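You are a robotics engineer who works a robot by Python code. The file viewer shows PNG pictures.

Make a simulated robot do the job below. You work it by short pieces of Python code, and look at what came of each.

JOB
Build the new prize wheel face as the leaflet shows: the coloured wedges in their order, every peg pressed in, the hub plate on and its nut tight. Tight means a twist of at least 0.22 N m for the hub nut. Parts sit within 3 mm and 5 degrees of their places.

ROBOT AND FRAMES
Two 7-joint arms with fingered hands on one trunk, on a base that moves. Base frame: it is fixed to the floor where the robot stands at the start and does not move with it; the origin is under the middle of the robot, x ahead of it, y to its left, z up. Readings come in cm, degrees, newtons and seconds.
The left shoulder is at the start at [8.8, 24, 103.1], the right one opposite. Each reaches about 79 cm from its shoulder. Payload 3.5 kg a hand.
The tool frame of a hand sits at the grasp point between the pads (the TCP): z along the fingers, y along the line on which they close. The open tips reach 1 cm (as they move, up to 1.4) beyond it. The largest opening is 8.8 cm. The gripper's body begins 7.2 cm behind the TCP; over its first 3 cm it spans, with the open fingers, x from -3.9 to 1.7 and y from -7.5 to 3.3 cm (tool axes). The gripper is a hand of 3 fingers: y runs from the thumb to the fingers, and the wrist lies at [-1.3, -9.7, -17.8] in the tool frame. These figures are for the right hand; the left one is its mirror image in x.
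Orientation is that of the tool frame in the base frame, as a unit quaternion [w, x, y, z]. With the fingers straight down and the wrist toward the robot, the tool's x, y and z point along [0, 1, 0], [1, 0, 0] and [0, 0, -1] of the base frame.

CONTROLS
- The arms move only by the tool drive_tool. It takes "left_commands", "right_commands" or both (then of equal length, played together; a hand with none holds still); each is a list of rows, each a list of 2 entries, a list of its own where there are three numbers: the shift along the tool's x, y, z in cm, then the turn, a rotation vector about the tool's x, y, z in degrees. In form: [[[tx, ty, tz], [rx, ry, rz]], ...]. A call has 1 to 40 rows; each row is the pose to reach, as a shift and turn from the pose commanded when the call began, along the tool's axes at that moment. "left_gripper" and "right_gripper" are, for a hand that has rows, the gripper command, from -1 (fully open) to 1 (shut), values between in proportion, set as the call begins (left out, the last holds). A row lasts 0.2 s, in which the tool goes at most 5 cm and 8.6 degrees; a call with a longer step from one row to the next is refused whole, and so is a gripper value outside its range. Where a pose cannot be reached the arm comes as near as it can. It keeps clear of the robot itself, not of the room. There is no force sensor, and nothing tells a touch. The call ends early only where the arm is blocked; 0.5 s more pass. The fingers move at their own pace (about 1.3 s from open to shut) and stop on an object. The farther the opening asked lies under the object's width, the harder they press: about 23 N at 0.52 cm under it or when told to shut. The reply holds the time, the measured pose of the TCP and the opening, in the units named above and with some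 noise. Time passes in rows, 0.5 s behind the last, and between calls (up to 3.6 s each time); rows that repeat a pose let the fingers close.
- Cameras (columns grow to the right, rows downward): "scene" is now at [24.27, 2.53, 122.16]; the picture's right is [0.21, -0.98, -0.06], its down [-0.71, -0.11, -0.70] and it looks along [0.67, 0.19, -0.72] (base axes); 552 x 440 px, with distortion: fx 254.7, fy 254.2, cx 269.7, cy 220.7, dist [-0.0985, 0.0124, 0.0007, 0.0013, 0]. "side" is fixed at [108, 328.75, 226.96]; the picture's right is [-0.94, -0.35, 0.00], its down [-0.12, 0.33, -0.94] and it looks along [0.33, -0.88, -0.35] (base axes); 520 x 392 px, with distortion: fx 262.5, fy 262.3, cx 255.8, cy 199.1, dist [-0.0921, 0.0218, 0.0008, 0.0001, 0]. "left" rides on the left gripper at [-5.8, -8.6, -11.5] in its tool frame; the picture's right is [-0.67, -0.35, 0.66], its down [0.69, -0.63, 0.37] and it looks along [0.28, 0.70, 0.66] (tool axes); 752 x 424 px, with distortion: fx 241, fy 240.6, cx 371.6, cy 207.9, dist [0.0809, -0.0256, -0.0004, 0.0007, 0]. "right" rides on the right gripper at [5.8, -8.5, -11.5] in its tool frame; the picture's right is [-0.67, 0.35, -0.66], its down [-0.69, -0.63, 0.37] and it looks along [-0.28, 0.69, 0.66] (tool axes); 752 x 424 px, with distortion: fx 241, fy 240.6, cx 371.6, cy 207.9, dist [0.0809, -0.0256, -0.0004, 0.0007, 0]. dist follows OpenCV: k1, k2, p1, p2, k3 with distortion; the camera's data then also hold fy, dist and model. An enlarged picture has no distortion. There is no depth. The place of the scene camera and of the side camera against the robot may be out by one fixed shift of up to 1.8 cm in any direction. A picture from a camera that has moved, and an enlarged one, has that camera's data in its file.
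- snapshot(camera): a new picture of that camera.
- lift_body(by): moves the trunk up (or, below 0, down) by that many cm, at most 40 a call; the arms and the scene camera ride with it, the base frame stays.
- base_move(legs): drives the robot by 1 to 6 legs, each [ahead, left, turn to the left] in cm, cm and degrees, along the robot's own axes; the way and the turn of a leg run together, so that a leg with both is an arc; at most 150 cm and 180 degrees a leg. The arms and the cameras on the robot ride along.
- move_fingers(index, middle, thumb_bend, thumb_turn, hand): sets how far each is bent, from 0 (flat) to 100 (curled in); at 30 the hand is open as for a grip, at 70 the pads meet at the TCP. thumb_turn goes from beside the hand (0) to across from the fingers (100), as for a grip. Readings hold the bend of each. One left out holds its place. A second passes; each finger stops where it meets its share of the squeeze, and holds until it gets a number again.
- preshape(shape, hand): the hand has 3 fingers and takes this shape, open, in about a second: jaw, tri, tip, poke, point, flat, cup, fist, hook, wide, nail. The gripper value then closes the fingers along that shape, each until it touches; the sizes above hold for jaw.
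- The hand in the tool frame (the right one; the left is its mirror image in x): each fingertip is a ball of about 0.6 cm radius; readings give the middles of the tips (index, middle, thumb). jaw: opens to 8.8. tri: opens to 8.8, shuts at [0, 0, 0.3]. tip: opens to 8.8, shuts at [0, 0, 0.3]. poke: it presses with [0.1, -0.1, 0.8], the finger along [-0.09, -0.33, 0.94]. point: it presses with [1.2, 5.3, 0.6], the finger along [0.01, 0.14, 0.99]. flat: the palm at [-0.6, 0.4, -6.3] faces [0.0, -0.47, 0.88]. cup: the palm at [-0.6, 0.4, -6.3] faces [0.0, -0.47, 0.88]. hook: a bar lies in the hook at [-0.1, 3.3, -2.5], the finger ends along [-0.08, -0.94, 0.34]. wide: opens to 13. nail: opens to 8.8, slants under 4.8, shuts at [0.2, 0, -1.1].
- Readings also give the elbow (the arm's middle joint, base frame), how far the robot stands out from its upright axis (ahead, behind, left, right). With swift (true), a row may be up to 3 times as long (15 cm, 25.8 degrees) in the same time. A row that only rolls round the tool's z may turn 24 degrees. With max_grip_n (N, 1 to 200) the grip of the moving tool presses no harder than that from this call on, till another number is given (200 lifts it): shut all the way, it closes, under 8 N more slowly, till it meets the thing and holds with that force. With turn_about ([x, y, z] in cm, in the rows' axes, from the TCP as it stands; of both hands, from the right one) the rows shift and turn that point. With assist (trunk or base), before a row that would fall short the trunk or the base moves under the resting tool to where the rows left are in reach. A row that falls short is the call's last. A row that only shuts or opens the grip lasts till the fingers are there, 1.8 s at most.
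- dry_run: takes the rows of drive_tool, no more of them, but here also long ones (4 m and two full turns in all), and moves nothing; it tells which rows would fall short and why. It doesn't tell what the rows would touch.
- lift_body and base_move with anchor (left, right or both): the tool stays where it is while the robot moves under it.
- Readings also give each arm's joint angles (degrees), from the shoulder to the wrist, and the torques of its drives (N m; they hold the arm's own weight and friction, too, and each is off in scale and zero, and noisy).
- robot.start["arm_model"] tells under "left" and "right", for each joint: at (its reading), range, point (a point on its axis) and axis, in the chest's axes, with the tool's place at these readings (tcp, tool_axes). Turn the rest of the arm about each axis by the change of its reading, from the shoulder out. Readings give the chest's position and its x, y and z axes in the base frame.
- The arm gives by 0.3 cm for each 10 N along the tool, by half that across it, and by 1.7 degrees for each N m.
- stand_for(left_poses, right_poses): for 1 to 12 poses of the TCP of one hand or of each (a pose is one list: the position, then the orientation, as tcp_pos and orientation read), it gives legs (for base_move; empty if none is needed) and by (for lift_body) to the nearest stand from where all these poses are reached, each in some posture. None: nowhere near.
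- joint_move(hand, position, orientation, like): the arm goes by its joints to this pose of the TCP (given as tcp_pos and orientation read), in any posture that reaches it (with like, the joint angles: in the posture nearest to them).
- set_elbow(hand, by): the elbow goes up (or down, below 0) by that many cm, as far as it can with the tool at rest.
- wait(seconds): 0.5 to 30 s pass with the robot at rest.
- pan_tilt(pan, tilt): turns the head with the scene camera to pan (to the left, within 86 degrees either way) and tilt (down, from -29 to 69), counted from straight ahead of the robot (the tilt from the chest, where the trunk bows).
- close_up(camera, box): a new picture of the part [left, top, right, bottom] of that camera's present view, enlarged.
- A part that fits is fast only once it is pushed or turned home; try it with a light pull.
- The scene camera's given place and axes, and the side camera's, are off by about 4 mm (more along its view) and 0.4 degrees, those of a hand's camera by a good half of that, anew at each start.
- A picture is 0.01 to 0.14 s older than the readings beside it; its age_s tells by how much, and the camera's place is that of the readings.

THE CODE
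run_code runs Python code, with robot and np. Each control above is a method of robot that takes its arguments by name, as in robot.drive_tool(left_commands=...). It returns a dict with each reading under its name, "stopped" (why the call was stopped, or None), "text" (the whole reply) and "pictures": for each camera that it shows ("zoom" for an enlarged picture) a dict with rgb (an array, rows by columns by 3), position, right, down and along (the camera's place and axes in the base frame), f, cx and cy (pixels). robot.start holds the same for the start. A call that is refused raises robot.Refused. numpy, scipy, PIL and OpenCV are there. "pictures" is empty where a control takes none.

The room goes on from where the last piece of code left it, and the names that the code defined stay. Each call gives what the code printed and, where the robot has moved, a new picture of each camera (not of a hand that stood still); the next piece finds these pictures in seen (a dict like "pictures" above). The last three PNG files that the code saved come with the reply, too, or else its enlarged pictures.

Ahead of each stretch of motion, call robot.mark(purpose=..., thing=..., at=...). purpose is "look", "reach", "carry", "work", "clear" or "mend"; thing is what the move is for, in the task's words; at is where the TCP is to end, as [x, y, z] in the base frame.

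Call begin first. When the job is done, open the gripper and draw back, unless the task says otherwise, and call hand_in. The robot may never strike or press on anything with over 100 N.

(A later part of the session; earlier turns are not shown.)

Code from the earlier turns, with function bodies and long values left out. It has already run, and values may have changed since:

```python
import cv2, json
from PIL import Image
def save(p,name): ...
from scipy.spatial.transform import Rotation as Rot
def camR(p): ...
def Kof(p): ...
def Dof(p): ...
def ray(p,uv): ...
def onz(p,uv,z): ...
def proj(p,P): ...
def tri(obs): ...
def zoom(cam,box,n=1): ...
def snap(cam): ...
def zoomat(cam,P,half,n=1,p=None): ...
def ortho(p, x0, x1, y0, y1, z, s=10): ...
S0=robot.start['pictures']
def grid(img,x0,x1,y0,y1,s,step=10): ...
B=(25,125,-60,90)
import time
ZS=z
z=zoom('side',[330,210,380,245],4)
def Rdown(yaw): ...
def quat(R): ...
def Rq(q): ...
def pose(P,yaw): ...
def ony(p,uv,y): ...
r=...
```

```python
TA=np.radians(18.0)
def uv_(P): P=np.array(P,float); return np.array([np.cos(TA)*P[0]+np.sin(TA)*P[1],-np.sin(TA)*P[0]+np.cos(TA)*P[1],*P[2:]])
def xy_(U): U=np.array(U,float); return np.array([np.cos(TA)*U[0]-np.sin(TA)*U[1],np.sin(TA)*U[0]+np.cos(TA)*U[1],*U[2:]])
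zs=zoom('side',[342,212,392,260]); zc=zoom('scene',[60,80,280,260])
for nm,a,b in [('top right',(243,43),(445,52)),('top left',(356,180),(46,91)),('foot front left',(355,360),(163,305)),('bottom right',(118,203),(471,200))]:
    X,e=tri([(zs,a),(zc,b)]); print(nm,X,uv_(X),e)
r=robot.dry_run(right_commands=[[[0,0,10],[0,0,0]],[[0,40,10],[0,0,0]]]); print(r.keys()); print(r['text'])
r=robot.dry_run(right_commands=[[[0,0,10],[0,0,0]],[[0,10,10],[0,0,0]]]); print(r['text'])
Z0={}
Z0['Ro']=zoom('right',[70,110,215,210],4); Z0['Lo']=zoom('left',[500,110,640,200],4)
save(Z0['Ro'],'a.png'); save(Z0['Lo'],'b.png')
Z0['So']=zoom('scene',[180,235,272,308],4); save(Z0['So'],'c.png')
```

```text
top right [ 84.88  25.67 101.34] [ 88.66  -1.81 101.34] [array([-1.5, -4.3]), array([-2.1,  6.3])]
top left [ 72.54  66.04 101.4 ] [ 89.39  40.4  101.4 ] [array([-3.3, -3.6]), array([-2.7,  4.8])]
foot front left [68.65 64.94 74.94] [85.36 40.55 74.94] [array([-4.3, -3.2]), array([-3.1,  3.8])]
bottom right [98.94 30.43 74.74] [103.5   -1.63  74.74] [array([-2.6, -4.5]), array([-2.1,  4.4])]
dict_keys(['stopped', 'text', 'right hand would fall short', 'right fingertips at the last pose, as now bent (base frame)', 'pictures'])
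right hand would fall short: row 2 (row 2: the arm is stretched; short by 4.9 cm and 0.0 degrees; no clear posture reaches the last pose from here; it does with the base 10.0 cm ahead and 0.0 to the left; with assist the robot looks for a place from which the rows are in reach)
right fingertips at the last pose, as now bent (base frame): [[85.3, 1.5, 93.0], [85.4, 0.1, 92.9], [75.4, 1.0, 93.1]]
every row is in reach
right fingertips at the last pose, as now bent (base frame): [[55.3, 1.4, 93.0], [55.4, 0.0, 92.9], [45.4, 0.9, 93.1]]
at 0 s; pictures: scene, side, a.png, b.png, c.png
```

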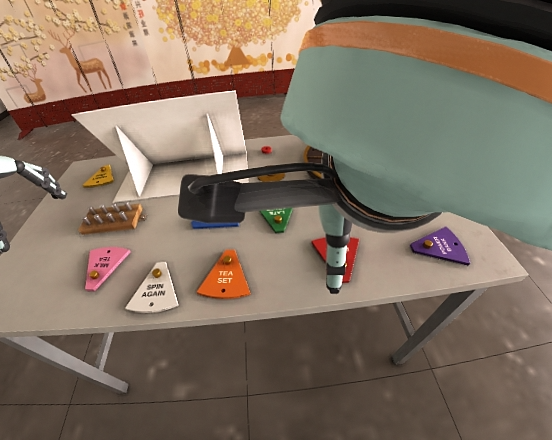

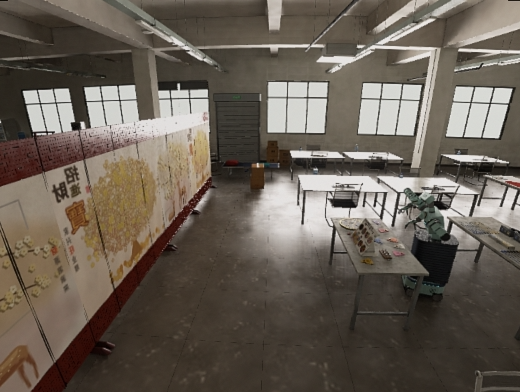

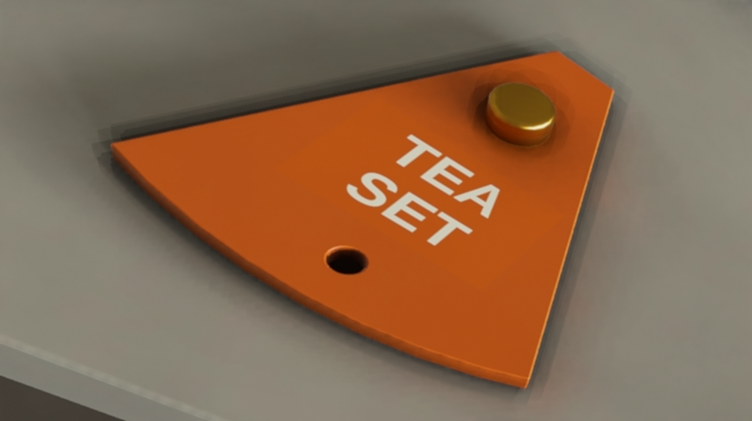

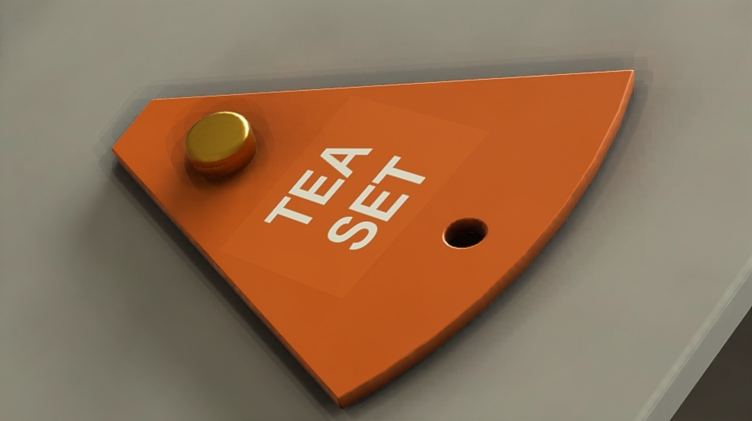

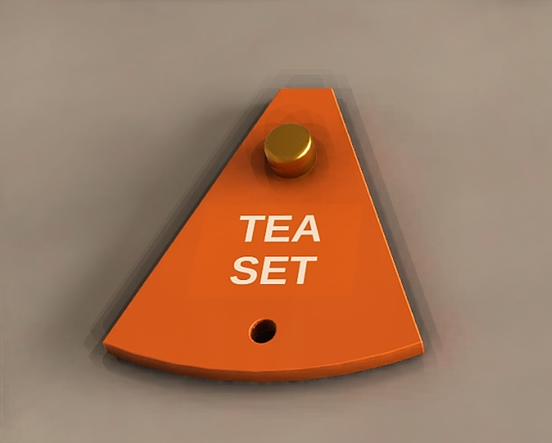

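```python
pts={'A':((111,144),(341,399),(104,344)),'B':((527,379),(633,70),(424,343)),'n1':((559,51),(112,147),(279,88)),'n2':((614,91),(152,99),(331,88)),'hole':((347,260),(465,233),(263,331)),'knob':((520,105),(218,137),(287,141))}
W3={}
for k,(a,b,c) in pts.items():
    X,e=tri([(Z0['Ro'],a),(Z0['Lo'],b)]); X2,e2=tri([(Z0['Ro'],a),(Z0['Lo'],b),(Z0['So'],c)]); W3[k]=X
    print(k,X,e,X2,e2)
for a,b in [('A','B'),('n1','n2'),('A','n1'),('B','n2'),('hole','knob')]: print(a,b,np.linalg.norm(W3[a][:2]-W3[b][:2]))
z=76.9
for k in ['Ro','Lo','So']:
    pass
im=np.hstack([grid(ortho(Z0[k],42,58,12,28,76.6,30),42,58,12,28,30,2) for k in ['Ro','Lo','So']]); Image.fromarray(im).save('a.png')
```

```text
A [44.7  25.59 77.32] [array([ 7.3, -5.3]), array([7. , 4.7])] [44.96 25.42 76.69] [array([26.5,  7.2]), array([7.4, 3.9]), array([-13.8,  -1.3])]
B [46.61 14.83 77.42] [array([ 6.6, -6.5]), array([10.4,  5.1])] [46.89 14.53 76.8 ] [array([19.7,  2.2]), array([9.7, 5.5]), array([-12.3,  -1.1])]
n1 [56.21 23.06 77.35] [array([ 5.5, -5.5]), array([6.5, 4.7])] [56.51 22.92 76.81] [array([13.6,  3.3]), array([7.9, 5.9]), array([-8.4, -4. ])]
n2 [56.53 21.11 77.32] [array([ 5.7, -5.9]), array([7.2, 5. ])] [56.87 20.93 76.76] [array([14. ,  2.9]), array([8.4, 6.3]), array([-8.9, -3.8])]
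hole [46.11 20.28 77.36] [array([ 6.8, -5.8]), array([8.5, 4.9])] [46.36 20.07 76.79] [array([21. ,  3.6]), array([8.4, 4.8]), array([-11.9,  -1.2])]
knob [52.94 21.56 78.5 ] [array([ 5.7, -5.5]), array([7. , 4.7])] [53.29 21.36 77.93] [array([17.7,  4.1]), array([7.3, 4.9]), array([-11.2,  -1.6])]
A B 10.91965402438753
n1 n2 1.9826831566540224
A n1 11.778872222746259
B n2 11.739605893203798
hole knob 6.951208895128696
at 0 s; pictures: a.png
```

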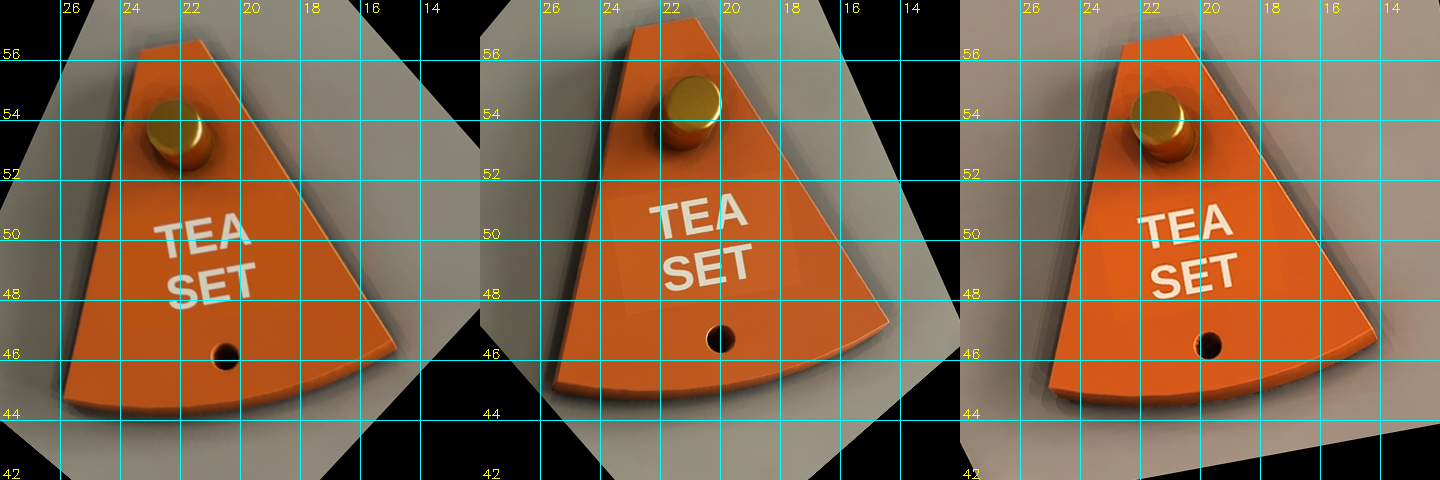

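```python
AM=robot.start['arm_model']
def fk(hand,q,full=False):
    m=AM[hand]; R=np.eye(3); t=np.zeros(3); pts=[];axs=[]
    for i in range(7):
        p=np.array(m['point'][i]); a=np.array(m['axis'][i]); a=a/np.linalg.norm(a)
        pts.append(R@p+t); axs.append(R@a)
        Ri=Rot.from_rotvec(a*np.radians(q[i]-m['at'][i])).as_matrix()
        t=R@(p-Ri@p)+t; R=R@Ri
    T=np.array(m['tool_axes']).T; u,s,vt=np.linalg.svd(T); T=u@vt
    P=R@np.array(m['tcp'])+t
    return (P,R@T,np.array(pts),np.array(axs)) if full else (P,R@T)
CH_P=np.array(robot.start['chest position'])-np.array([-0.2,0.27,0]); CH_R=np.array(robot.start['chest axes']).T
def Rz(a): return Rot.from_euler('z',a,degrees=True).as_matrix()
def ik(hand,P,R,q0,elbow_z=None,iters=80):
    # P,R in robot frame
    Pc=CH_R.T@(P-CH_P); Rc=CH_R.T@R; q=np.array(q0,float); rg=np.array(AM[hand]['range']); mid=rg.mean(1); hw=(rg[:,1]-rg[:,0])/2
    for it in range(iters):
        p,r,pts,axs=fk(hand,q,True)
        e=np.r_[Pc-p,20*Rot.from_matrix(Rc@r.T).as_rotvec()]
        J=np.vstack([np.cross(axs,p-pts).T,20*axs.T])
        Jp=J.T@np.linalg.inv(J@J.T+0.5*np.eye(6))
        dq=Jp@e
        if it<iters-12:
            n=np.linalg.svd(J)[2][-1]
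            g=-((q-mid)/hw)**7*0.3
            if elbow_z is not None:
                ez=(CH_R@pts[3]+CH_P)[2]; Je=np.zeros(7); Je[:3]=(CH_R@np.cross(axs[:3],pts[3]-pts[:3]).T)[2]
                g=g+Je*(elbow_z-ez)*0.002
            dq=dq+n*(n@g)
        dq=dq*min(1,0.3/np.abs(dq).max())
        q=np.clip(q+np.degrees(dq),rg[:,0],rg[:,1])
    p,r,pts,axs=fk(hand,q,True)
    err=np.linalg.norm(np.r_[Pc-p,20*Rot.from_matrix(Rc@r.T).as_rotvec()])
    return q,err,CH_R@pts[3]+CH_P
qR=np.array(robot.start['right_joint angles'])
def torobot(U,yaw,stand):
    ur,vr,h=stand
    return Rz(-h)@(np.array(U,float)-[ur,vr,0]),Rdown(yaw-h)
def yawrange(U,stand,ez=105):
    ur,vr,h=stand
    sh=np.array([ur,vr,0])+Rz(h)@[8.8,-24,0]
    y0=np.degrees(np.arctan2(U[1]-sh[1],U[0]-sh[0])); d=np.hypot(U[1]-sh[1],U[0]-sh[0])
    y0=round(y0/10)*10
    q,err,el=ik('right',*torobot(U,y0+20,stand),[60,70,-70,80,-110,80,-100],ez,120)
    if err>0.1: return d,y0,None
    out=[]
    for sg in (-1,1):
        qq=q.copy(); y=y0+20
        while abs(y-y0)<230:
            q2,err,e2=ik('right',*torobot(U,y+sg*10,stand),qq,ez,25)
            if err>0.1: break
            qq=q2;y+=sg*10
        out.append(y)
    return round(d),y0,out,q.round(),el.round()
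T={'orange':(57,3.8,77.5),'blue':(72,10.8,77.5),'red':(52.3,-20.2,77.5),'white':(55.7,19.2,77.5),'purple':(55,-41,77.5),'pink':(57.6,34.9,77.5),'green':(68,-9,77.5),'pegs':(77,42,80),'plate':(89.6,-9.2,77.5),'nut':(102.3,-8.8,77),'centre':(89.7,-34.5,80),'far':(101,-40,81)}
for stand in [(20,-14,70),(16,-22,40)]:
    print(stand)
    for k,U in T.items(): print('  ',k,yawrange(U,stand))
```

```text
(20, -14, 70)
   orange (np.float64(21.106811563289074), 60, None)
   blue (36, 40, [60, 90], array([  90.,  117., -109.,  138., -161.,   46., -107.]), array([ 12., -53., 112.]))
   red (np.float64(9.197446046712686), -40, None)
   white (35, 70, [90, 120], array([  65.,   89.,  -69.,  142., -159.,   63., -128.]), array([ 24., -52., 104.]))
   purple (np.float64(28.659305930857066), -70, None)
   pink (50, 80, [-150, 110], array([  96.,   71.,  -95.,  106., -127.,   41., -147.]), array([ 34., -44., 107.]))
   green (np.float64(22.974800725941954), 10, None)
   pegs (np.float64(64.16786952952583), 60, None)
   plate (44, 10, [-220, 40], array([ 103.,  144., -128.,  114., -129.,   30., -135.]), array([ -2., -49., 111.]))
   nut (np.float64(56.96987355403506), 10, None)
   centre (np.float64(48.69162858464789), -20, None)
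   far (np.float64(61.25759853651229), -30, None)
(16, -22, 40)
   orange (43, 60, [-170, 110], array([  98.,   60.,  -93.,  125., -150.,   57., -129.]), array([ 37., -40., 106.]))
   blue (57, 50, [-70, 80], array([ 103.,   54.,  -99.,   90., -121.,   40., -146.]), array([ 39., -37., 107.]))
   red (np.float64(20.26793337942799), 50, None)
   white (57, 70, [-40, 100], array([ 109.,   34., -100.,   89., -120.,   40., -147.]), array([ 42., -27., 107.]))
   purple (np.float64(17.962303122500813), -20, None)
   pink (np.float64(72.28922437477105), 70, None)
   green (39, 40, [40, 80], array([  74.,   88.,  -75.,  132., -150.,   56., -132.]), array([ 25., -51., 105.]))
   pegs (np.float64(85.99526225563744), 60, None)
   plate (57, 30, [-90, 50], array([  91.,   80.,  -94.,   85., -104.,   34., -165.]), array([ 30., -48., 107.]))
   nut (np.float64(69.17507039062363), 20, None)
   centre (52, 0, [-170, 30], array([  70.,  113.,  -85.,  102., -112.,   30., -142.]), array([ 14., -53., 112.]))
   far (np.float64(63.05265086788046), 0, None)
at 0 s; pictures: none, as the robot has not moved
```

```python
def rotm(a,th):
    K=np.array([[0,-a[2],a[1]],[a[2],0,-a[0]],[-a[1],a[0],0]]); return np.eye(3)+np.sin(th)*K+(1-np.cos(th))*K@K
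def cr(a,b): return np.array([a[1]*b[2]-a[2]*b[1],a[2]*b[0]-a[0]*b[2],a[0]*b[1]-a[1]*b[0]])
def sp1(w,u,v):
    u=u-w*(w@u); v=v-w*(w@v); return np.arctan2(w@cr(u,v),u@v)
def sp2(w1,w2,u,v):
    c=w1@w2; al=(c*(w2@u)-w1@v)/(c*c-1); be=(c*(w1@v)-w2@u)/(c*c-1); x=cr(w1,w2)
    g=(u@u-al*al-be*be-2*al*be*c)/(x@x)
    if g<0: return []
    return [(sp1(w1,z,v),sp1(w2,u,z)) for z in (al*w1+be*w2+s*np.sqrt(g)*x for s in (1,-1))]
def wrap(a): return (a+180)%360-180
def allik(hand,P,R,step=4,chp=None,chr_=None):
    chp=CH_P if chp is None else chp; chr_=CH_R if chr_ is None else chr_
    m=AM[hand]; p=np.array(m['point']); a=np.array(m['axis']); a=a/np.linalg.norm(a,axis=1)[:,None]; at=np.array(m['at']); rg=np.array(m['range'])
    P0,R0=fk(hand,at); Pc=chr_.T@(P-chp); Rc=chr_.T@R; Rd=Rc@R0.T
    W=Pc+Rd@(p[5]-P0); out=[]
    u=p[5]-p[3]; v=p[1]-p[3]; w=a[3]; up=u-w*(w@u); vp=v-w*(w@v); th0=sp1(w,u,v); nu=np.linalg.norm(up); nv=np.linalg.norm(vp)
    for q1 in np.arange(rg[0,0],rg[0,1],step):
        R1=rotm(a[0],np.radians(q1-at[0])); W1=R1.T@(W-p[0])+p[0]
        d2=((W1-p[1])**2).sum()-(w@(u-v))**2; c=(nu*nu+nv*nv-d2)/(2*nu*nv)
        if abs(c)>1: continue
        for s in (1,-1):
            t4=th0+s*np.arccos(c); q4=wrap(at[3]+np.degrees(t4))
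            if not rg[3,0]<=q4<=rg[3,1]: continue
            R4=rotm(w,t4); W4=R4@u+p[3]-p[1]
            for t2,t3 in sp2(a[1],a[2],W4,W1-p[1]):
                q2=wrap(at[1]+np.degrees(t2)); q3=wrap(at[2]+np.degrees(t3))
                if not(rg[1,0]<=q2<=rg[1,1] and rg[2,0]<=q3<=rg[2,1]): continue
                R23=rotm(a[1],t2)@rotm(a[2],t3); Rw=(R1@R23@R4).T@Rd
                el=chr_@(R1@(R23@(p[3]-p[1])+p[1]-p[0])+p[0])+chp
                for t5,t6 in sp2(a[4],a[5],a[6],Rw@a[6]):
                    R7=(rotm(a[4],t5)@rotm(a[5],t6)).T@Rw; t7=sp1(a[6],a[5],R7@a[5])
                    q=np.r_[q1,q2,q3,q4,wrap(at[4:]+np.degrees([t5,t6,t7]))]
                    mg=np.minimum(q-rg[:,0],rg[:,1]-q).min()
                    if mg>=0: out.append((q,el,mg))
    return out
def yawtable(U,stand,hand='right',zmin=95):
    ur,vr,h=stand
    sh=np.array([ur,vr,0])+Rz(h)@[8.8,-24 if hand=='right' else 24,0]
    y0=np.degrees(np.arctan2(U[1]-sh[1],U[0]-sh[0])); d=np.hypot(U[1]-sh[1],U[0]-sh[0])
    s={1:'',-1:''}
    for y in range(-180,180,15):
        sol=[x for x in allik(hand,*torobot(U,y,stand),step=8) if x[1][2]>zmin]
        for b in (1,-1):
            mg=max([x[2] for x in sol if x[0][5]*b>0],default=-1)
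            s[b]+=('.' if mg<0 else str(int(min(9,mg//4))))+('|' if (y+15)%90==0 else '')
    return 'd%3d dir%4d  +:%s  -:%s'%(d,y0,s[1],s[-1])
t=time.time()
for stand in [(20,-14,70),(16,-22,40)]:
    print(stand)
    for k,U in T.items(): print('  %7s'%k,yawtable(U,stand))
print(time.time()-t)
```

```text
(20, -14, 70)
   orange d 21 dir  57  +:344332|21000.|......|...012|  -:333332|21000.|......|...012|
     blue d 36 dir  43  +:999999|987543|321123|467999|  -:531144|467541|122233|567855|
      red d  9 dir -42  +:......|......|......|......|  -:......|......|......|......|
    white d 34 dir  72  +:899999|998765|32100.|023456|  -:643211|234664|32.001|233456|
   purple d 28 dir -70  +:654110|000123|445678|888888|  -:654210|000123|445653|004688|
     pink d 50 dir  76  +:999986|678997|776544|663999|  -:555434|203542|125988|999996|
    green d 22 dir  12  +:555443|20....|.....0|123445|  -:344443|20....|.....0|123444|
     pegs d 64 dir  60  +:......|.....6|778976|796...|  -:......|.....6|999999|996...|
    plate d 44 dir   6  +:999999|877666|666666|889999|  -:401689|777776|666666|867633|
      nut d 56 dir   5  +:.....2|999987|777799|7.....|  -:.....2|997999|999997|7.....|
   centre d 48 dir -24  +:998756|677889|999999|998667|  -:415556|667889|999999|998667|
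      far d 61 dir -25  +:.....4|987678|999...|......|  -:.....4|998878|999...|......|
(16, -22, 40)
   orange d 42 dir  63  +:999999|999987|754212|565999|  -:432000|124653|105444|567997|
     blue d 56 dir  53  +:......|..8877|777685|49999.|  -:......|..2024|799999|99967.|
      red d 20 dir  45  +:222222|10....|......|...122|  -:222222|10....|......|...122|
    white d 56 dir  71  +:......|...356|877768|848999|  -:......|...112|469999|999965|
   purple d 17 dir -20  +:2210..|......|....01|122332|  -:2210..|......|.....0|112222|
     pink d 72 dir  74  +:......|......|......|......|  -:......|......|......|......|
    green d 39 dir  40  +:999999|998754|310134|268999|  -:320012|467640|122234|568754|
     pegs d 85 dir  63  +:......|......|......|......|  -:......|......|......|......|
    plate d 57 dir  26  +:......|597677|779669|997...|  -:......|465479|999999|997...|
      nut d 69 dir  22  +:......|.....6|8684..|......|  -:......|.....6|8984..|......|
   centre d 51 dir   0  +:.46899|876678|899999|99974.|  -:.30399|887799|999996|54334.|
      far d 63 dir  -4  +:......|.99999|9999..|......|  -:......|.99999|9999..|......|
5.261666536331177
at 0 s; pictures: none, as the robot has not moved
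```

```python
print('table behind',[uv_(onz(ZS,np.array(uv)/2.5,75.8)) for uv in [(880,283),(1300,555),(1176,288)]])
print('chairs',[uv_(onz(ZS,np.array(uv)/2.5,0)) for uv in [(745,355),(660,330),(185,335),(540,335)]])
st=robot.start; Rt=Rq(st['right_orientation']); Pt=np.array(st['right_tcp_pos'])
def draw_ball(z,img,P,r,col=(255,255,0)):
    c=proj(z,P); d=(np.array(P)-z['position'])@camR(z)[2]
    # silhouette circle of a sphere
    v=np.array(P)-z['position']; v=v/np.linalg.norm(v); a=np.cross(v,[0,0,1.]); a/=np.linalg.norm(a); b=np.cross(v,a)
    th=np.linspace(0,2*np.pi,60); pts=proj(z,P+r*(np.outer(np.cos(th),a)+np.outer(np.sin(th),b)))
    cv2.polylines(img,[np.round(pts*16).astype(np.int32)],True,col,1,cv2.LINE_AA,4)
tips=[Pt+Rt@np.array(t) for t in st['right_fingertips']]
za=zoomat('right',tips[0],62,4); zb=zoomat('right',tips[2],62,4); zc=zoomat('scene',tips[2],46,4)
for z,n in [(za,'a'),(zb,'b'),(zc,'c')]:
    im=(255*(z['rgb']/255.)**0.6).astype(np.uint8)
    for t in tips: draw_ball(z,im,t,0.6)
    Image.fromarray(im).save(n+'.png')
p=S0['right']; print(Rt.T@(p['position']-Pt),Rt.T@camR(p).T)
```

```text
table behind [array([-56.22, -61.7 ,  75.8 ]), array([-53.63,  50.81,  75.8 ]), array([-125.82,  -61.92,   75.8 ])]
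chairs [array([-104.38, -172.16,    0.  ]), array([ -86.11, -189.77,    0.  ]), array([  76.9 , -178.68,   -0.  ]), array([ -43.43, -184.07,    0.  ])]
[  5.82  -8.63 -11.54] [[-0.67 -0.68 -0.28]
 [ 0.35 -0.63  0.69]
 [-0.65  0.37  0.66]]
at 0 s; pictures: a.png, b.png, c.png
```

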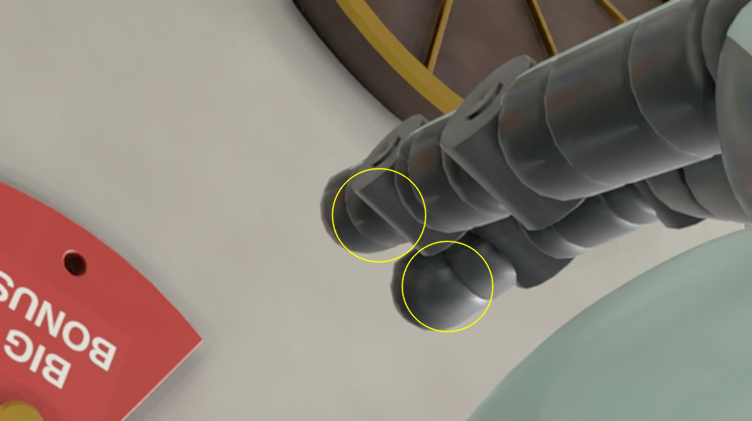

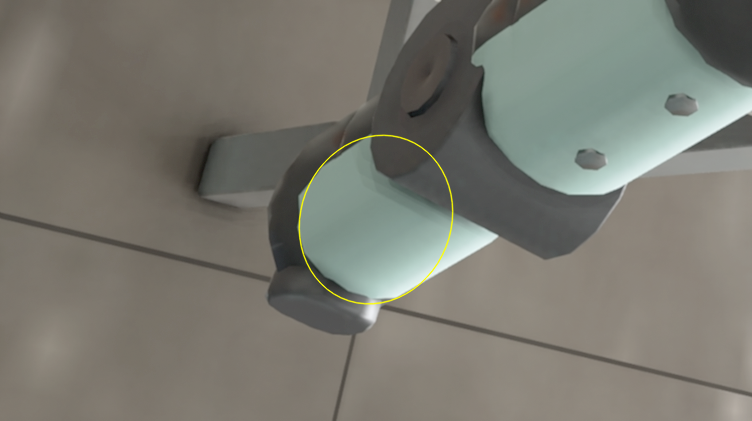

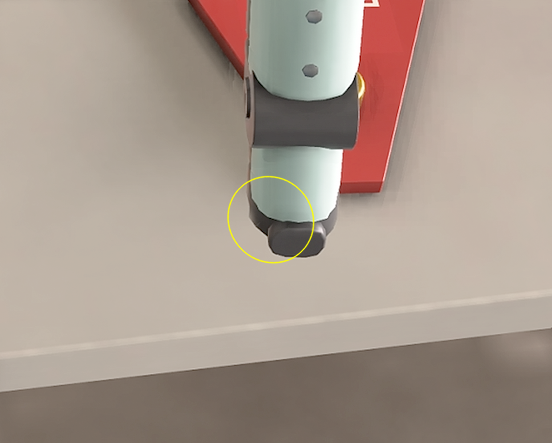

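```python
np.set_printoptions(precision=4)
for i in range(4):
    r=robot.snapshot(camera='right'); p=r['pictures']['right']; print(p['position'],p['right'],p['along'],[k for k in r if k!='pictures'])
print(r['text'])
z=zoom('right',[300,150,425,220]); print({a:b for a,b in z.items() if a!='rgb'})
print(241*752/125,(371.6-300)*752/125)
np.set_printoptions(precision=2)
print([m for m in dir(robot) if not m.startswith('_')])
```

```text
[ 31.9    6.9  114.66] [ 0.3509 -0.6688  0.6553] [ 0.6923 -0.2859 -0.6625] ['stopped', 'text', 'taken']
[ 31.9    6.9  114.66] [ 0.3509 -0.6688  0.6553] [ 0.6923 -0.2859 -0.6625] ['stopped', 'text', 'taken']
[ 31.9    6.9  114.66] [ 0.3509 -0.6688  0.6553] [ 0.6923 -0.2859 -0.6625] ['stopped', 'text', 'taken']
[ 31.9    6.9  114.66] [ 0.3509 -0.6688  0.6553] [ 0.6923 -0.2859 -0.6625] ['stopped', 'text', 'taken']
taken
{'position': array([ 31.9 ,   6.9 , 114.66]), 'right': array([ 0.3509, -0.6688,  0.6553]), 'down': array([-0.6305, -0.6862, -0.3627]), 'along': array([ 0.6923, -0.2859, -0.6625]), 'f': 1451.4, 'cx': 430.1, 'cy': 347.5, 'age_s': 0.023}
1449.856 430.74560000000014
['Refused', 'start']
at 0 s; pictures: 088_zoom.png
```

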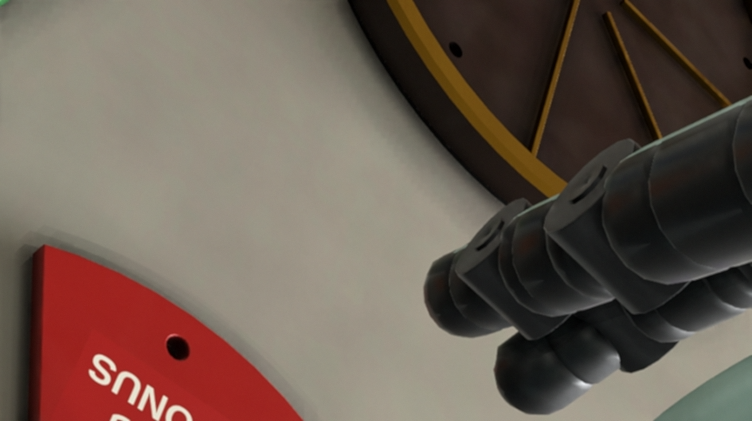

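```python
WED={'orange':(52.9,21.5,-169.5),'blue':(64.7,32.2,-58),'yellow':(82.3,78.2,-160),'red':(55.5,-2.8,14),'white':(47,35.5,-160),'purple':(64.5,-22,-74),'pink':(43.8,50.8,8),'green':(67,13,18)}
def wcen(n,z=76.9):
    x,y,a=WED[n]; return np.array([x+3*np.cos(np.radians(a)),y+3*np.sin(np.radians(a)),z])
def inview(p,P,m=8):
    c=(np.array(P)-p['position'])@camR(p).T
    if c[2]<1 or np.hypot(c[0],c[1])/c[2]>1.8: return False
    u,v=proj(p,P); H,W=p['rgb'].shape[:2]; return m<u<W-m and m<v<H-m
def zoomobj(cam,P,rad,n=2,p=None):
    p=p or snap(cam); H,W=p['rgb'].shape[:2]
    th=np.linspace(0,2*np.pi,16); pts=proj(p,np.array(P)+rad*np.c_[np.cos(th),np.sin(th),0*th])
    lo=np.clip(pts.min(0),0,[W,H]); hi=np.clip(pts.max(0),0,[W,H]); c=(lo+hi)/2
    hw=max((hi-lo)[0]/2,(hi-lo)[1]/2*W/H,W/12); hw=min(hw,W/2); hh=hw*H/W
    u=np.clip(c[0],hw,W-hw); v=np.clip(c[1],hh,H-hh)
    return zoom(cam,[u-hw,v-hh,u+hw,v+hh],n)
def lortho(p,O,yaw,box,s=30,R=None):
    # local top view: up=+local x, left=+local y ; box=(x0,x1,y0,y1)
    q=dict(p); R=Rz(yaw) if R is None else R
    q['position']=R.T@(np.array(p['position'])-O); C=camR(p)@R
    q['right'],q['down'],q['along']=C
    return ortho(q,*box,0,s)
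REF={}
for cam in ['scene','right','left']:
    for n in WED:
        if inview(S0[cam],wcen(n)): REF[cam,n]=zoomobj(cam,wcen(n),8,3,S0[cam])
    for n,P,r in [('plate',(87,19,77),6),('nut',(100,23.3,77),4),('pegs',(61,58,79),10),('wheel',(96,-5,79),17)]:
        if inview(S0[cam],P): REF[cam,n]=zoomobj(cam,P,r,3,S0[cam])
rows=[]
for cam in ['scene','right','left']:
    rows.append(np.hstack([lortho(REF[cam,n],np.array([*WED[n][:2],76.9]),WED[n][2],(-4.5,10.5,-6.5,6.5),14) if (cam,n) in REF else np.zeros((210,182,3),np.uint8) for n in WED]))
Image.fromarray(np.vstack(rows)).save('a.png')
zz=zoom('side',[400,215,480,275],3)
Bx=(-35,35,-35,35)
Image.fromarray(grid((255*(ortho(zz,*Bx,75.7,10)/255.)**0.6).astype(np.uint8),*Bx,10)).save('b.png')
```

```text
at 0 s; pictures: a.png, b.png
```

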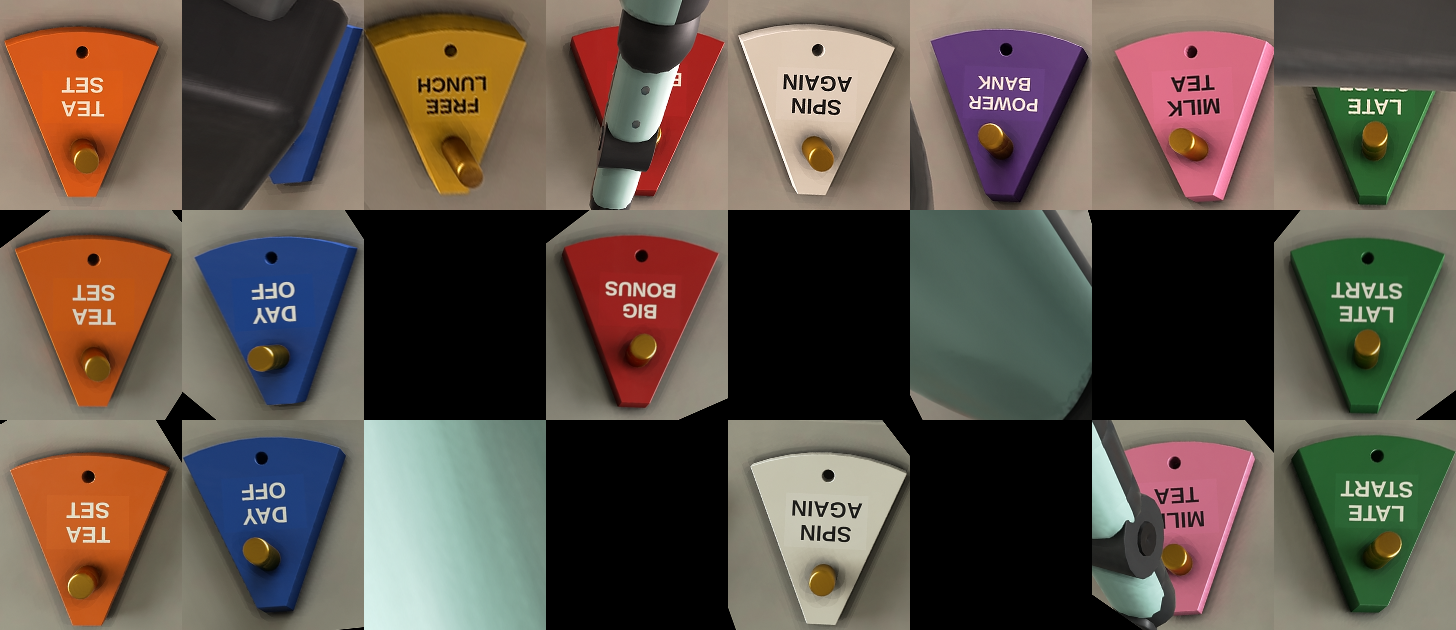

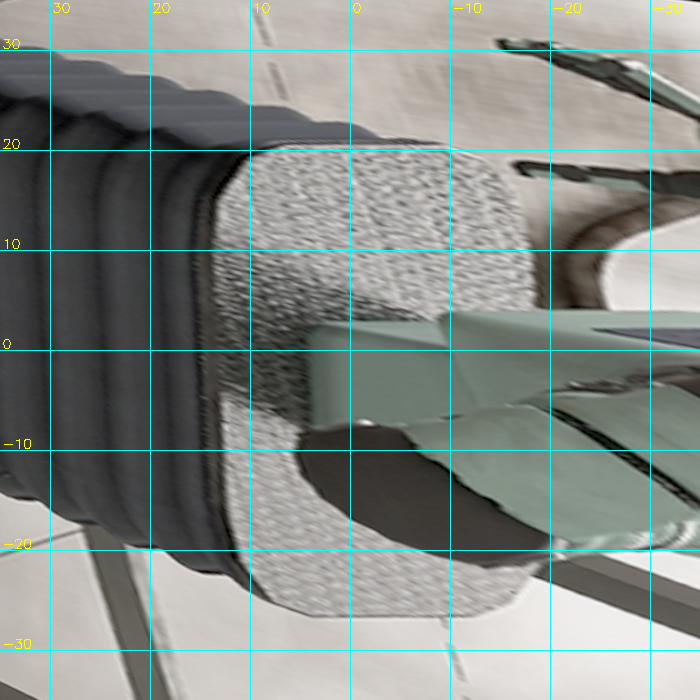

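```python
LAST=dict(robot.start)
def upd(r):
    global LAST
    LAST=dict(LAST); LAST.update(r)
    if r.get('stopped'): print('STOPPED:',r['stopped'])
    return r
def basepose():
    x,y,h=LAST['robot x, y, heading']; U=uv_([x,y]); return np.array([U[0],U[1],h-18.0])
def leg_to(stand,frm=None):
    u,v,h=basepose() if frm is None else frm; th=np.radians(stand[2]-h)
    d=Rz(-h-np.degrees(th)/2)@np.array([stand[0]-u,stand[1]-v,0])
    k=1 if abs(th)<1e-6 else (th/2)/np.sin(th/2)
    return [float(d[0]*k),float(d[1]*k),float(np.degrees(th))]
def status():
    P=np.array(LAST['right_tcp_pos']); R=Rq(LAST['right_orientation'])
    print('t',LAST['time_s'],'tcp(uv)',uv_(P),'yaw %.1f tilt %.2f'%(np.degrees(np.arctan2(R[1,1],R[0,1]))-18,np.degrees(np.arccos(-R[2,2]))),'w',LAST['right_grip_width'],'base',basepose(),'elbow',uv_(LAST['right_elbow']),'\n q',LAST['right_joint angles'],'tq',LAST['right_joint torques'],'chest',LAST['chest position'],'\n tips',LAST['right_fingertips'],LAST['right_bend'])
L=leg_to((19,-28,70)); print(L)
robot.mark(purpose='reach',thing='orange wedge',at=[52.9,21.5,77.3])
r=upd(robot.base_move(legs=[L])); print(r['text']); status()
r=upd(robot.pan_tilt(pan=-70,tilt=36)); status()
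```

```text
[5.227227217667397, -37.39322095966649, 87.9]
time_s: 4.2
left_tcp_pos: [-11.59, 18.71, 102.81]
left_orientation: [0.001, 0.017, 1.0, -0.001]
left_grip_width: 8.77
left_shape: jaw
left_bend: [30.0, 30.0, 30.0, 97.0]
left_fingertips: [[-0.54, 4.9, 0.16], [0.94, 5.04, 0.29], [0.06, -4.92, 0.08]]
left_joint angles: [-17.5, 88.4, 72.8, 127.3, 130.1, -109.3, 68.6]
left_joint torques: [1.45, 7.78, 4.63, -1.44, -0.15, 0.17, 0.14]
left_elbow: [-27.03, -11.01, 105.27]
right_tcp_pos: [27.04, 19.66, 103.14]
right_orientation: [0.001, 0.015, 1.0, -0.002]
right_grip_width: 8.74
right_shape: jaw
right_bend: [30.0, 30.0, 30.0, 97.0]
right_fingertips: [[0.52, 4.93, 0.15], [-0.91, 5.09, 0.28], [-0.06, -5.02, 0.18]]
right_joint angles: [140.2, 47.0, -78.0, 122.6, -123.9, 109.8, -109.0]
right_joint torques: [10.98, 2.1, 5.58, -3.6, -0.24, -0.29, 0.13]
right_elbow: [56.78, 12.87, 124.26]
trunk travel left (down, up): [-12.5, 33.0]
robot x, y, heading: [26.73, -21.09, 88.0]
stands out: [46.9, 25.0, 61.1, 34.1]
chest position: [26.83, -14.97, 103.95]
chest axes: [[0.0321, 0.9582, -0.2844], [-0.9995, 0.0329, -0.0019], [0.0076, 0.2843, 0.9587]]
head pan, tilt: [12.6, 29.6]
cut short: leg 1
t 4.2 tcp(uv) [ 31.79  10.34 103.14] yaw 70.3 tilt 0.26 w 8.74 base [ 18.9  -28.32  70.  ] elbow [ 57.98  -5.31 124.26] 
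 q [140.2, 47.0, -78.0, 122.6, -123.9, 109.8, -109.0] tq [10.98, 2.1, 5.58, -3.6, -0.24, -0.29, 0.13] chest [26.83, -14.97, 103.95] 
 tips [[0.52, 4.93, 0.15], [-0.91, 5.09, 0.28], [-0.06, -5.02, 0.18]] [30.0, 30.0, 30.0, 97.0]
t 6.2 tcp(uv) [ 31.76  10.24 103.04] yaw 70.3 tilt 0.26 w 8.74 base [ 18.89 -28.31  70.  ] elbow [ 57.98  -5.31 124.26] 
 q [140.2, 47.0, -78.0, 122.6, -123.9, 109.8, -109.0] tq [11.58, 1.9, 5.51, -3.87, -0.26, -0.21, 0.12] chest [26.87, -14.98, 103.95] 
 tips [[0.52, 4.93, 0.15], [-0.91, 5.09, 0.28], [-0.06, -5.02, 0.18]] [30.0, 30.0, 30.0, 97.0]
at 6 s; pictures: scene, right, left, side
```

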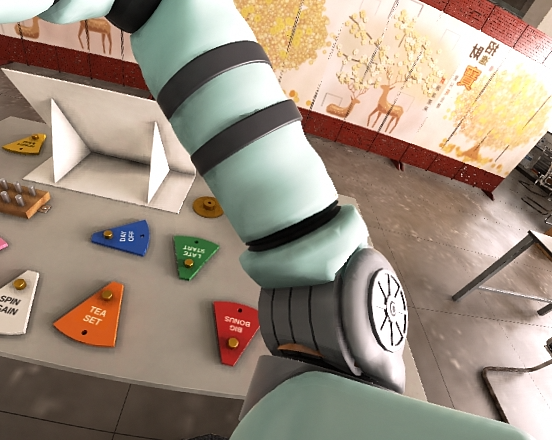

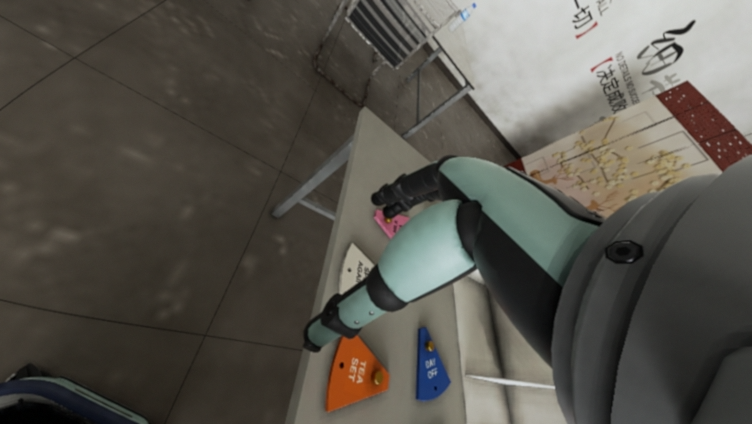

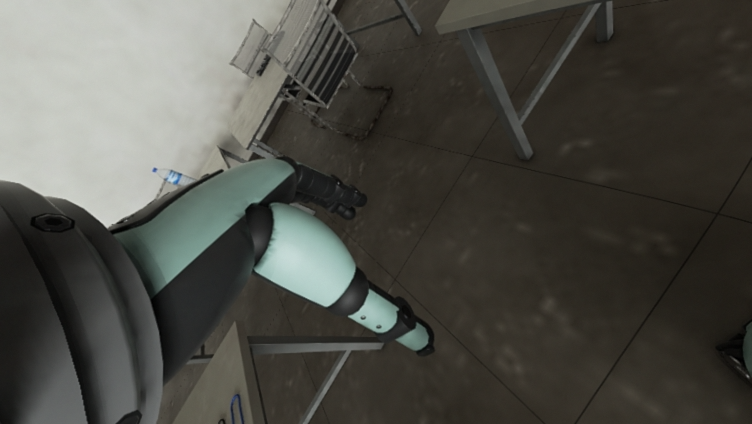

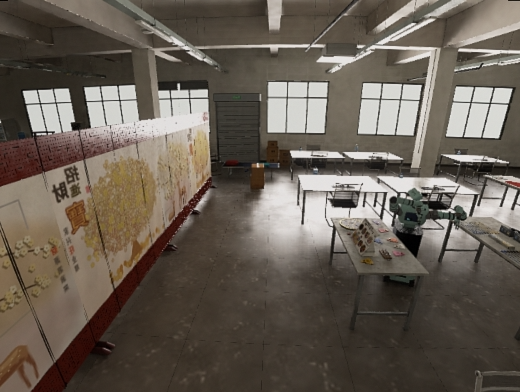

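```python
np.set_printoptions(precision=3)
p=seen['right']; 
# nominal mount from the start readings / task text
CM_P=np.array([5.8,-8.5,-11.5])
for p,rd in [(S0['right'],robot.start),(seen['right'],LAST)]:
    Rt=Rq(rd['right_orientation']); Pt=np.array(rd['right_tcp_pos'])
    print(Rt.T@(p['position']-Pt),(camR(p)@Rt).ravel())
    x,y,h=rd['robot x, y, heading']; print('  in robot frame',Rz(-h)@(p['position']-[x,y,0]),(camR(p)@Rz(h)).ravel())
VIEWS=[]  # (cam, name, zoom picture)
for (cam,n),z in REF.items(): VIEWS.append((0,cam,n,z))
def collect(k,cam,names,p=None):
    p=p or snap(cam); out=[]
    for n in names:
        if n in WED:
            if inview(p,wcen(n)): z=zoomobj(cam,wcen(n),8,3,p); VIEWS.append((k,cam,n,z)); out.append(lortho(z,np.array([*WED[n][:2],76.9]),WED[n][2],(-4.5,10.5,-6.5,6.5),14))
        else:
            P,r={'plate':((87,19,77),6),'nut':((100,23.3,77),4),'pegs':((61,58,79),10),'wheel':((96,-5,79),17)}[n]
            if inview(p,P): z=zoomobj(cam,P,r,3,p); VIEWS.append((k,cam,n,z)); out.append(cv2.resize(lortho(z,np.array(P,float),0,(-r*15/13,r*15/13,-r,r),10),(182,210)))
    return np.hstack(out+[np.zeros((210,182,3),np.uint8)]*(8-len(out)))
a=collect(1,'right',['orange','blue']); b=collect(1,'scene',['orange','blue','green','red','yellow','plate','pegs'])
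Image.fromarray(np.vstack([a,b])).save('a.png')
for y in (-60,-30,-7,20):
    sol=[x for x in allik('right',*torobot((57,3.8,77.5),y,basepose()),step=8) if x[0][5]>0]
    print(y); 
    for x in sol[::2]: print('   ',x[0].round(),x[1].round(),round(x[2]))
```

```text
[  5.821  -8.626 -11.543] [-0.672  0.35  -0.653 -0.685 -0.63   0.367 -0.283  0.693  0.663]
  in robot frame [ 32.112   6.574 114.66 ] [ 0.35  -0.669  0.655 -0.632 -0.685 -0.363  0.692 -0.287 -0.663]
[  5.925  -8.488 -11.639] [-0.671  0.345 -0.656 -0.683 -0.631  0.367 -0.288  0.694  0.659]
  in robot frame [ 32.155   6.996 114.7  ] [ 0.351 -0.668  0.656 -0.629 -0.687 -0.363  0.693 -0.286 -0.662]
-60
    [  86.   60.  -78.  111. -146.  149.  -39.] [ 36. -42. 102.] 15
    [ 102.   61.  -98.  111. -122.  124.  -24.] [ 37. -40. 107.] 33
    [ 118.   56. -120.  110. -103.  104.  -17.] [ 38. -37. 113.] 27
    [ 134.   44. -143.  110.  -79.   81.  -17.] [ 38. -29. 119.] 4
-30
    [  94.   62.  -89.  121. -151.  140.  -53.] [ 37. -41. 105.] 13
    [ 110.   60. -108.  121. -131.  118.  -37.] [ 38. -39. 110.] 23
    [ 126.   52. -128.  121. -113.   96.  -27.] [ 38. -34. 116.] 19
-7
    [  94.   64.  -91.  130. -163.  137.  -67.] [ 36. -42. 105.] 1
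    [ 110.   62. -110.  130. -145.  117.  -50.] [ 37. -40. 110.] 14
    [ 126.   55. -129.  129. -130.   96.  -37.] [ 38. -35. 116.] 15
20
    [  62.   65.  -58.  138.  153.  158. -122.] [ 30. -46.  95.] 6
    [ 118.   65. -122.  138. -155.  102.  -58.] [ 36. -41. 113.] 6
    [ 134.   53. -142.  138. -144.   82.  -40.] [ 37. -34. 119.] 5
at 6 s; pictures: a.png
```

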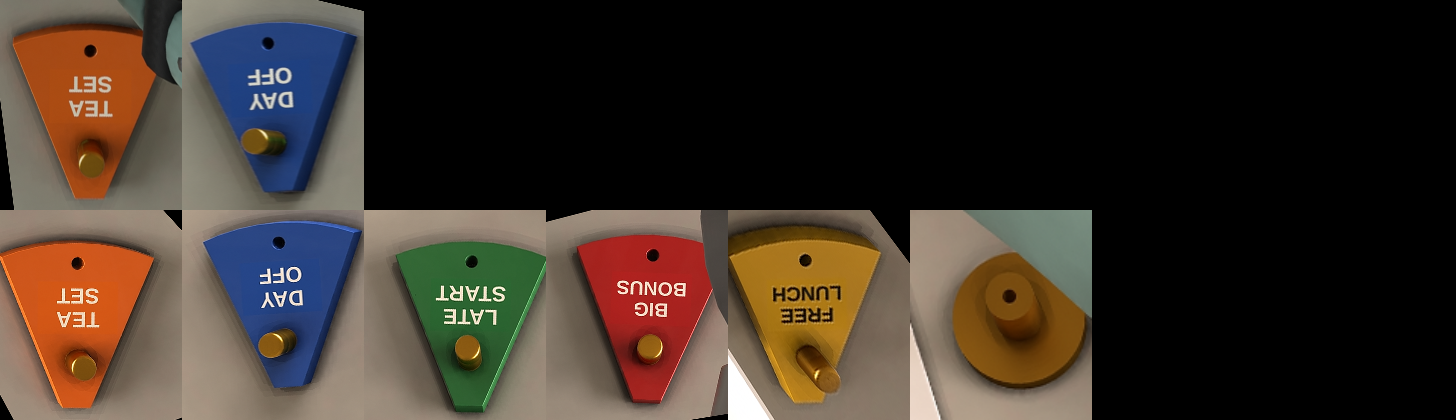

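```python
np.set_printoptions(precision=2)
TK='right fingertips at the last pose, as now bent (base frame)'
rng=np.random.default_rng(0)
def get_cmd(n=6):
    tips=np.array(LAST['right_fingertips']); A=[];Bp=[]
    dirs=[(120,0,0),(-120,0,0),(0,120,0),(0,-120,0),(0,0,60),(0,0,-120)]
    for d in dirs[:n]:
        d=np.array(d,float)+rng.uniform(-1,1,3)
        r=robot.dry_run(right_commands=[[d.tolist(),[0,0,0]]]); A+=list(tips+d); Bp+=list(np.array(r[TK]))
    A=np.array(A);Bp=np.array(Bp); a0=A.mean(0);b0=Bp.mean(0)
    u,s,vt=np.linalg.svd((Bp-b0).T@(A-a0)); R=u@np.diag([1,1,np.linalg.det(u@vt)])@vt
    P=b0-R@a0
    return P,R,np.abs(A@R.T+P-Bp).max()
t=time.time(); P,R,e=get_cmd(); print(time.time()-t,P,e,LAST['right_tcp_pos']); print(np.round(R,4).tolist())
CMD=(P,R)
from scipy.interpolate import PchipInterpolator
def yaw_of(R): return np.degrees(np.arctan2(R[1,1],R[0,1]))
def mkrows(poses,cmd=None):
    P0,R0=cmd or CMD
    return [[(R0.T@(P-P0)).tolist(),Rot.from_matrix(R0.T@R).as_rotvec(degrees=True).tolist()] for P,R in poses]
def path(way,vmax=4.2,wmax=7.8,nmin=2,cmd=None,Rend=None):
    """way: list of (x,y,z,yaw) in the base frame, yaw unwrapped from the present one; smooth path with easing."""
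    P0,R0=cmd or CMD; y0=yaw_of(R0)
    W=np.array([[*P0,y0]]+[list(w) for w in way],float)
    E0=Rot.from_matrix(R0@Rdown(y0).T).as_rotvec(); E1=np.zeros(3) if Rend is None else Rot.from_matrix(Rend@Rdown(W[-1,3]).T).as_rotvec()
    cost=lambda D: np.maximum(np.linalg.norm(D[:,:3],axis=1)/vmax,np.abs(D[:,3])/wmax)
    s=np.r_[0,np.cumsum(np.maximum(cost(np.diff(W,axis=0)),1e-3))]
    f=PchipInterpolator(s,W,axis=0); ss=np.linspace(0,s[-1],400); Q=f(ss); c=np.r_[0,np.cumsum(cost(np.diff(Q,axis=0))+1e-9)]
    n=max(nmin,int(np.ceil(c[-1]+(1 if c[-1]>2 else 0))))
    w=np.ones(n)
    if n>2: w[0]=w[-1]=0.55
    ci=np.cumsum(w)/w.sum()*c[-1]; Q=f(np.interp(ci,c,ss))
    return [(q[:3],Rot.from_rotvec(E0+(E1-E0)*k/c[-1]).as_matrix()@Rdown(q[3])) for q,k in zip(Q,ci)]
def dry(poses):
    r=robot.dry_run(right_commands=mkrows(poses)); return r['text'].split('\n')[0]
def grip_for(w): return float(np.clip(1-2*w/8.8,-1,1))
LOG=[]
def drive(poses,grip=None,show=True,**kw):
    global CMD
    a=dict(right_commands=mkrows(poses),**kw)
    if grip is not None: a['right_gripper']=float(grip)
    r=upd(robot.drive_tool(**a))
    extra=[l for l in r['text'].split('\n') if not l.startswith(('left_','right_','time_s','trunk travel','robot x','stands out','chest ','head pan'))]
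    if extra: print('TEXT:',extra)
    CMD=poses[-1]
    if r['stopped'] or any('short' in l for l in extra):
        P,R,e=get_cmd(); CMD=(P,R)
    Pm=np.array(r['right_tcp_pos']); Rm=Rq(r['right_orientation'])
    LOG.append(dict(cmd=CMD,r={k:v for k,v in r.items() if k!='pictures'},cam={k:{a:b for a,b in v.items() if a!='rgb'} for k,v in r['pictures'].items()}))
    if show: print('meas-cmd',Pm-CMD[0],Rot.from_matrix(Rm@CMD[1].T).as_rotvec(degrees=True)); status()
    return r
ps=path([(47,20,97,25)]); print(len(ps),dry(ps))
ps=path([(47,20,97,25),(52.9,21.5,85,-12)]); print(len(ps),dry(ps))
```

```text
10.122609376907349 [ 27.13  19.51 103.24] 0.12144052327658983 [27.04, 19.55, 103.04]
[[-0.9995, 0.0324, 0.0009], [0.0324, 0.9995, -0.0014], [-0.001, -0.0014, -1.0]]
10 every row is in reach
14 every row is in reach
at 6 s; pictures: scene, side
```

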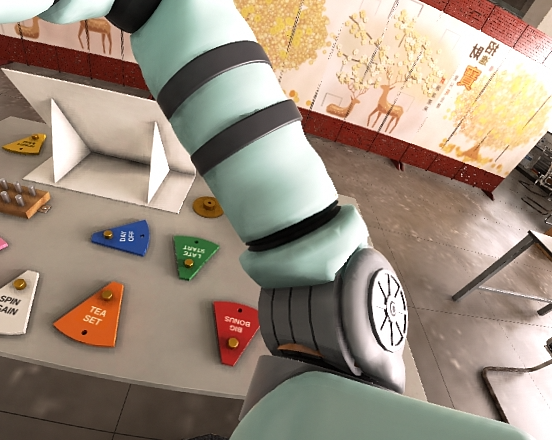

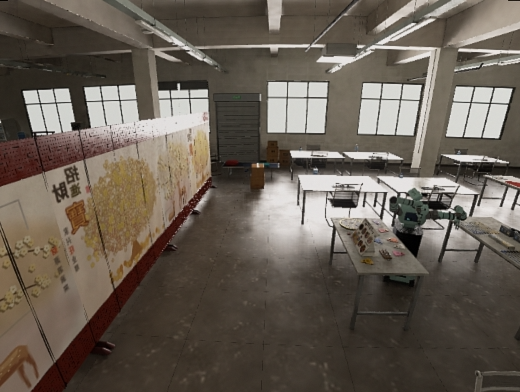

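```python
r=drive(path([(48,20.5,93,20)]),grip=grip_for(3.4))
a=collect(2,'right',['orange','blue','white','pink','green','red','pegs','yellow']); b=collect(2,'scene',['wheel','nut','plate','purple','red','green'])
Image.fromarray(np.vstack([a,b])).save('a.png')
```

```text
TEXT: ["right joints allow a turn about the tool's z of: [270.0, -30.0]"]
meas-cmd [-0.07  0.07  0.11] [0.   0.   0.04]
t 9.3 tcp(uv) [51.94  4.75 93.11] yaw 2.0 tilt 0.00 w 3.28 base [ 18.89 -28.31  70.  ] elbow [ 66.48  -9.84 119.9 ] 
 q [130.7, 65.7, -97.5, 133.7, -132.6, 132.0, -71.3] tq [12.0, 0.69, 5.29, -2.57, -0.1, 0.02, 0.11] chest [26.89, -15.04, 103.94] 
 tips [[0.5, 2.34, 0.3], [-0.93, 2.29, 0.39], [-0.01, -2.46, 0.33]] [55.0, 54.0, 56.0, 100.0]
at 9 s; pictures: scene, right, side, a.png
```

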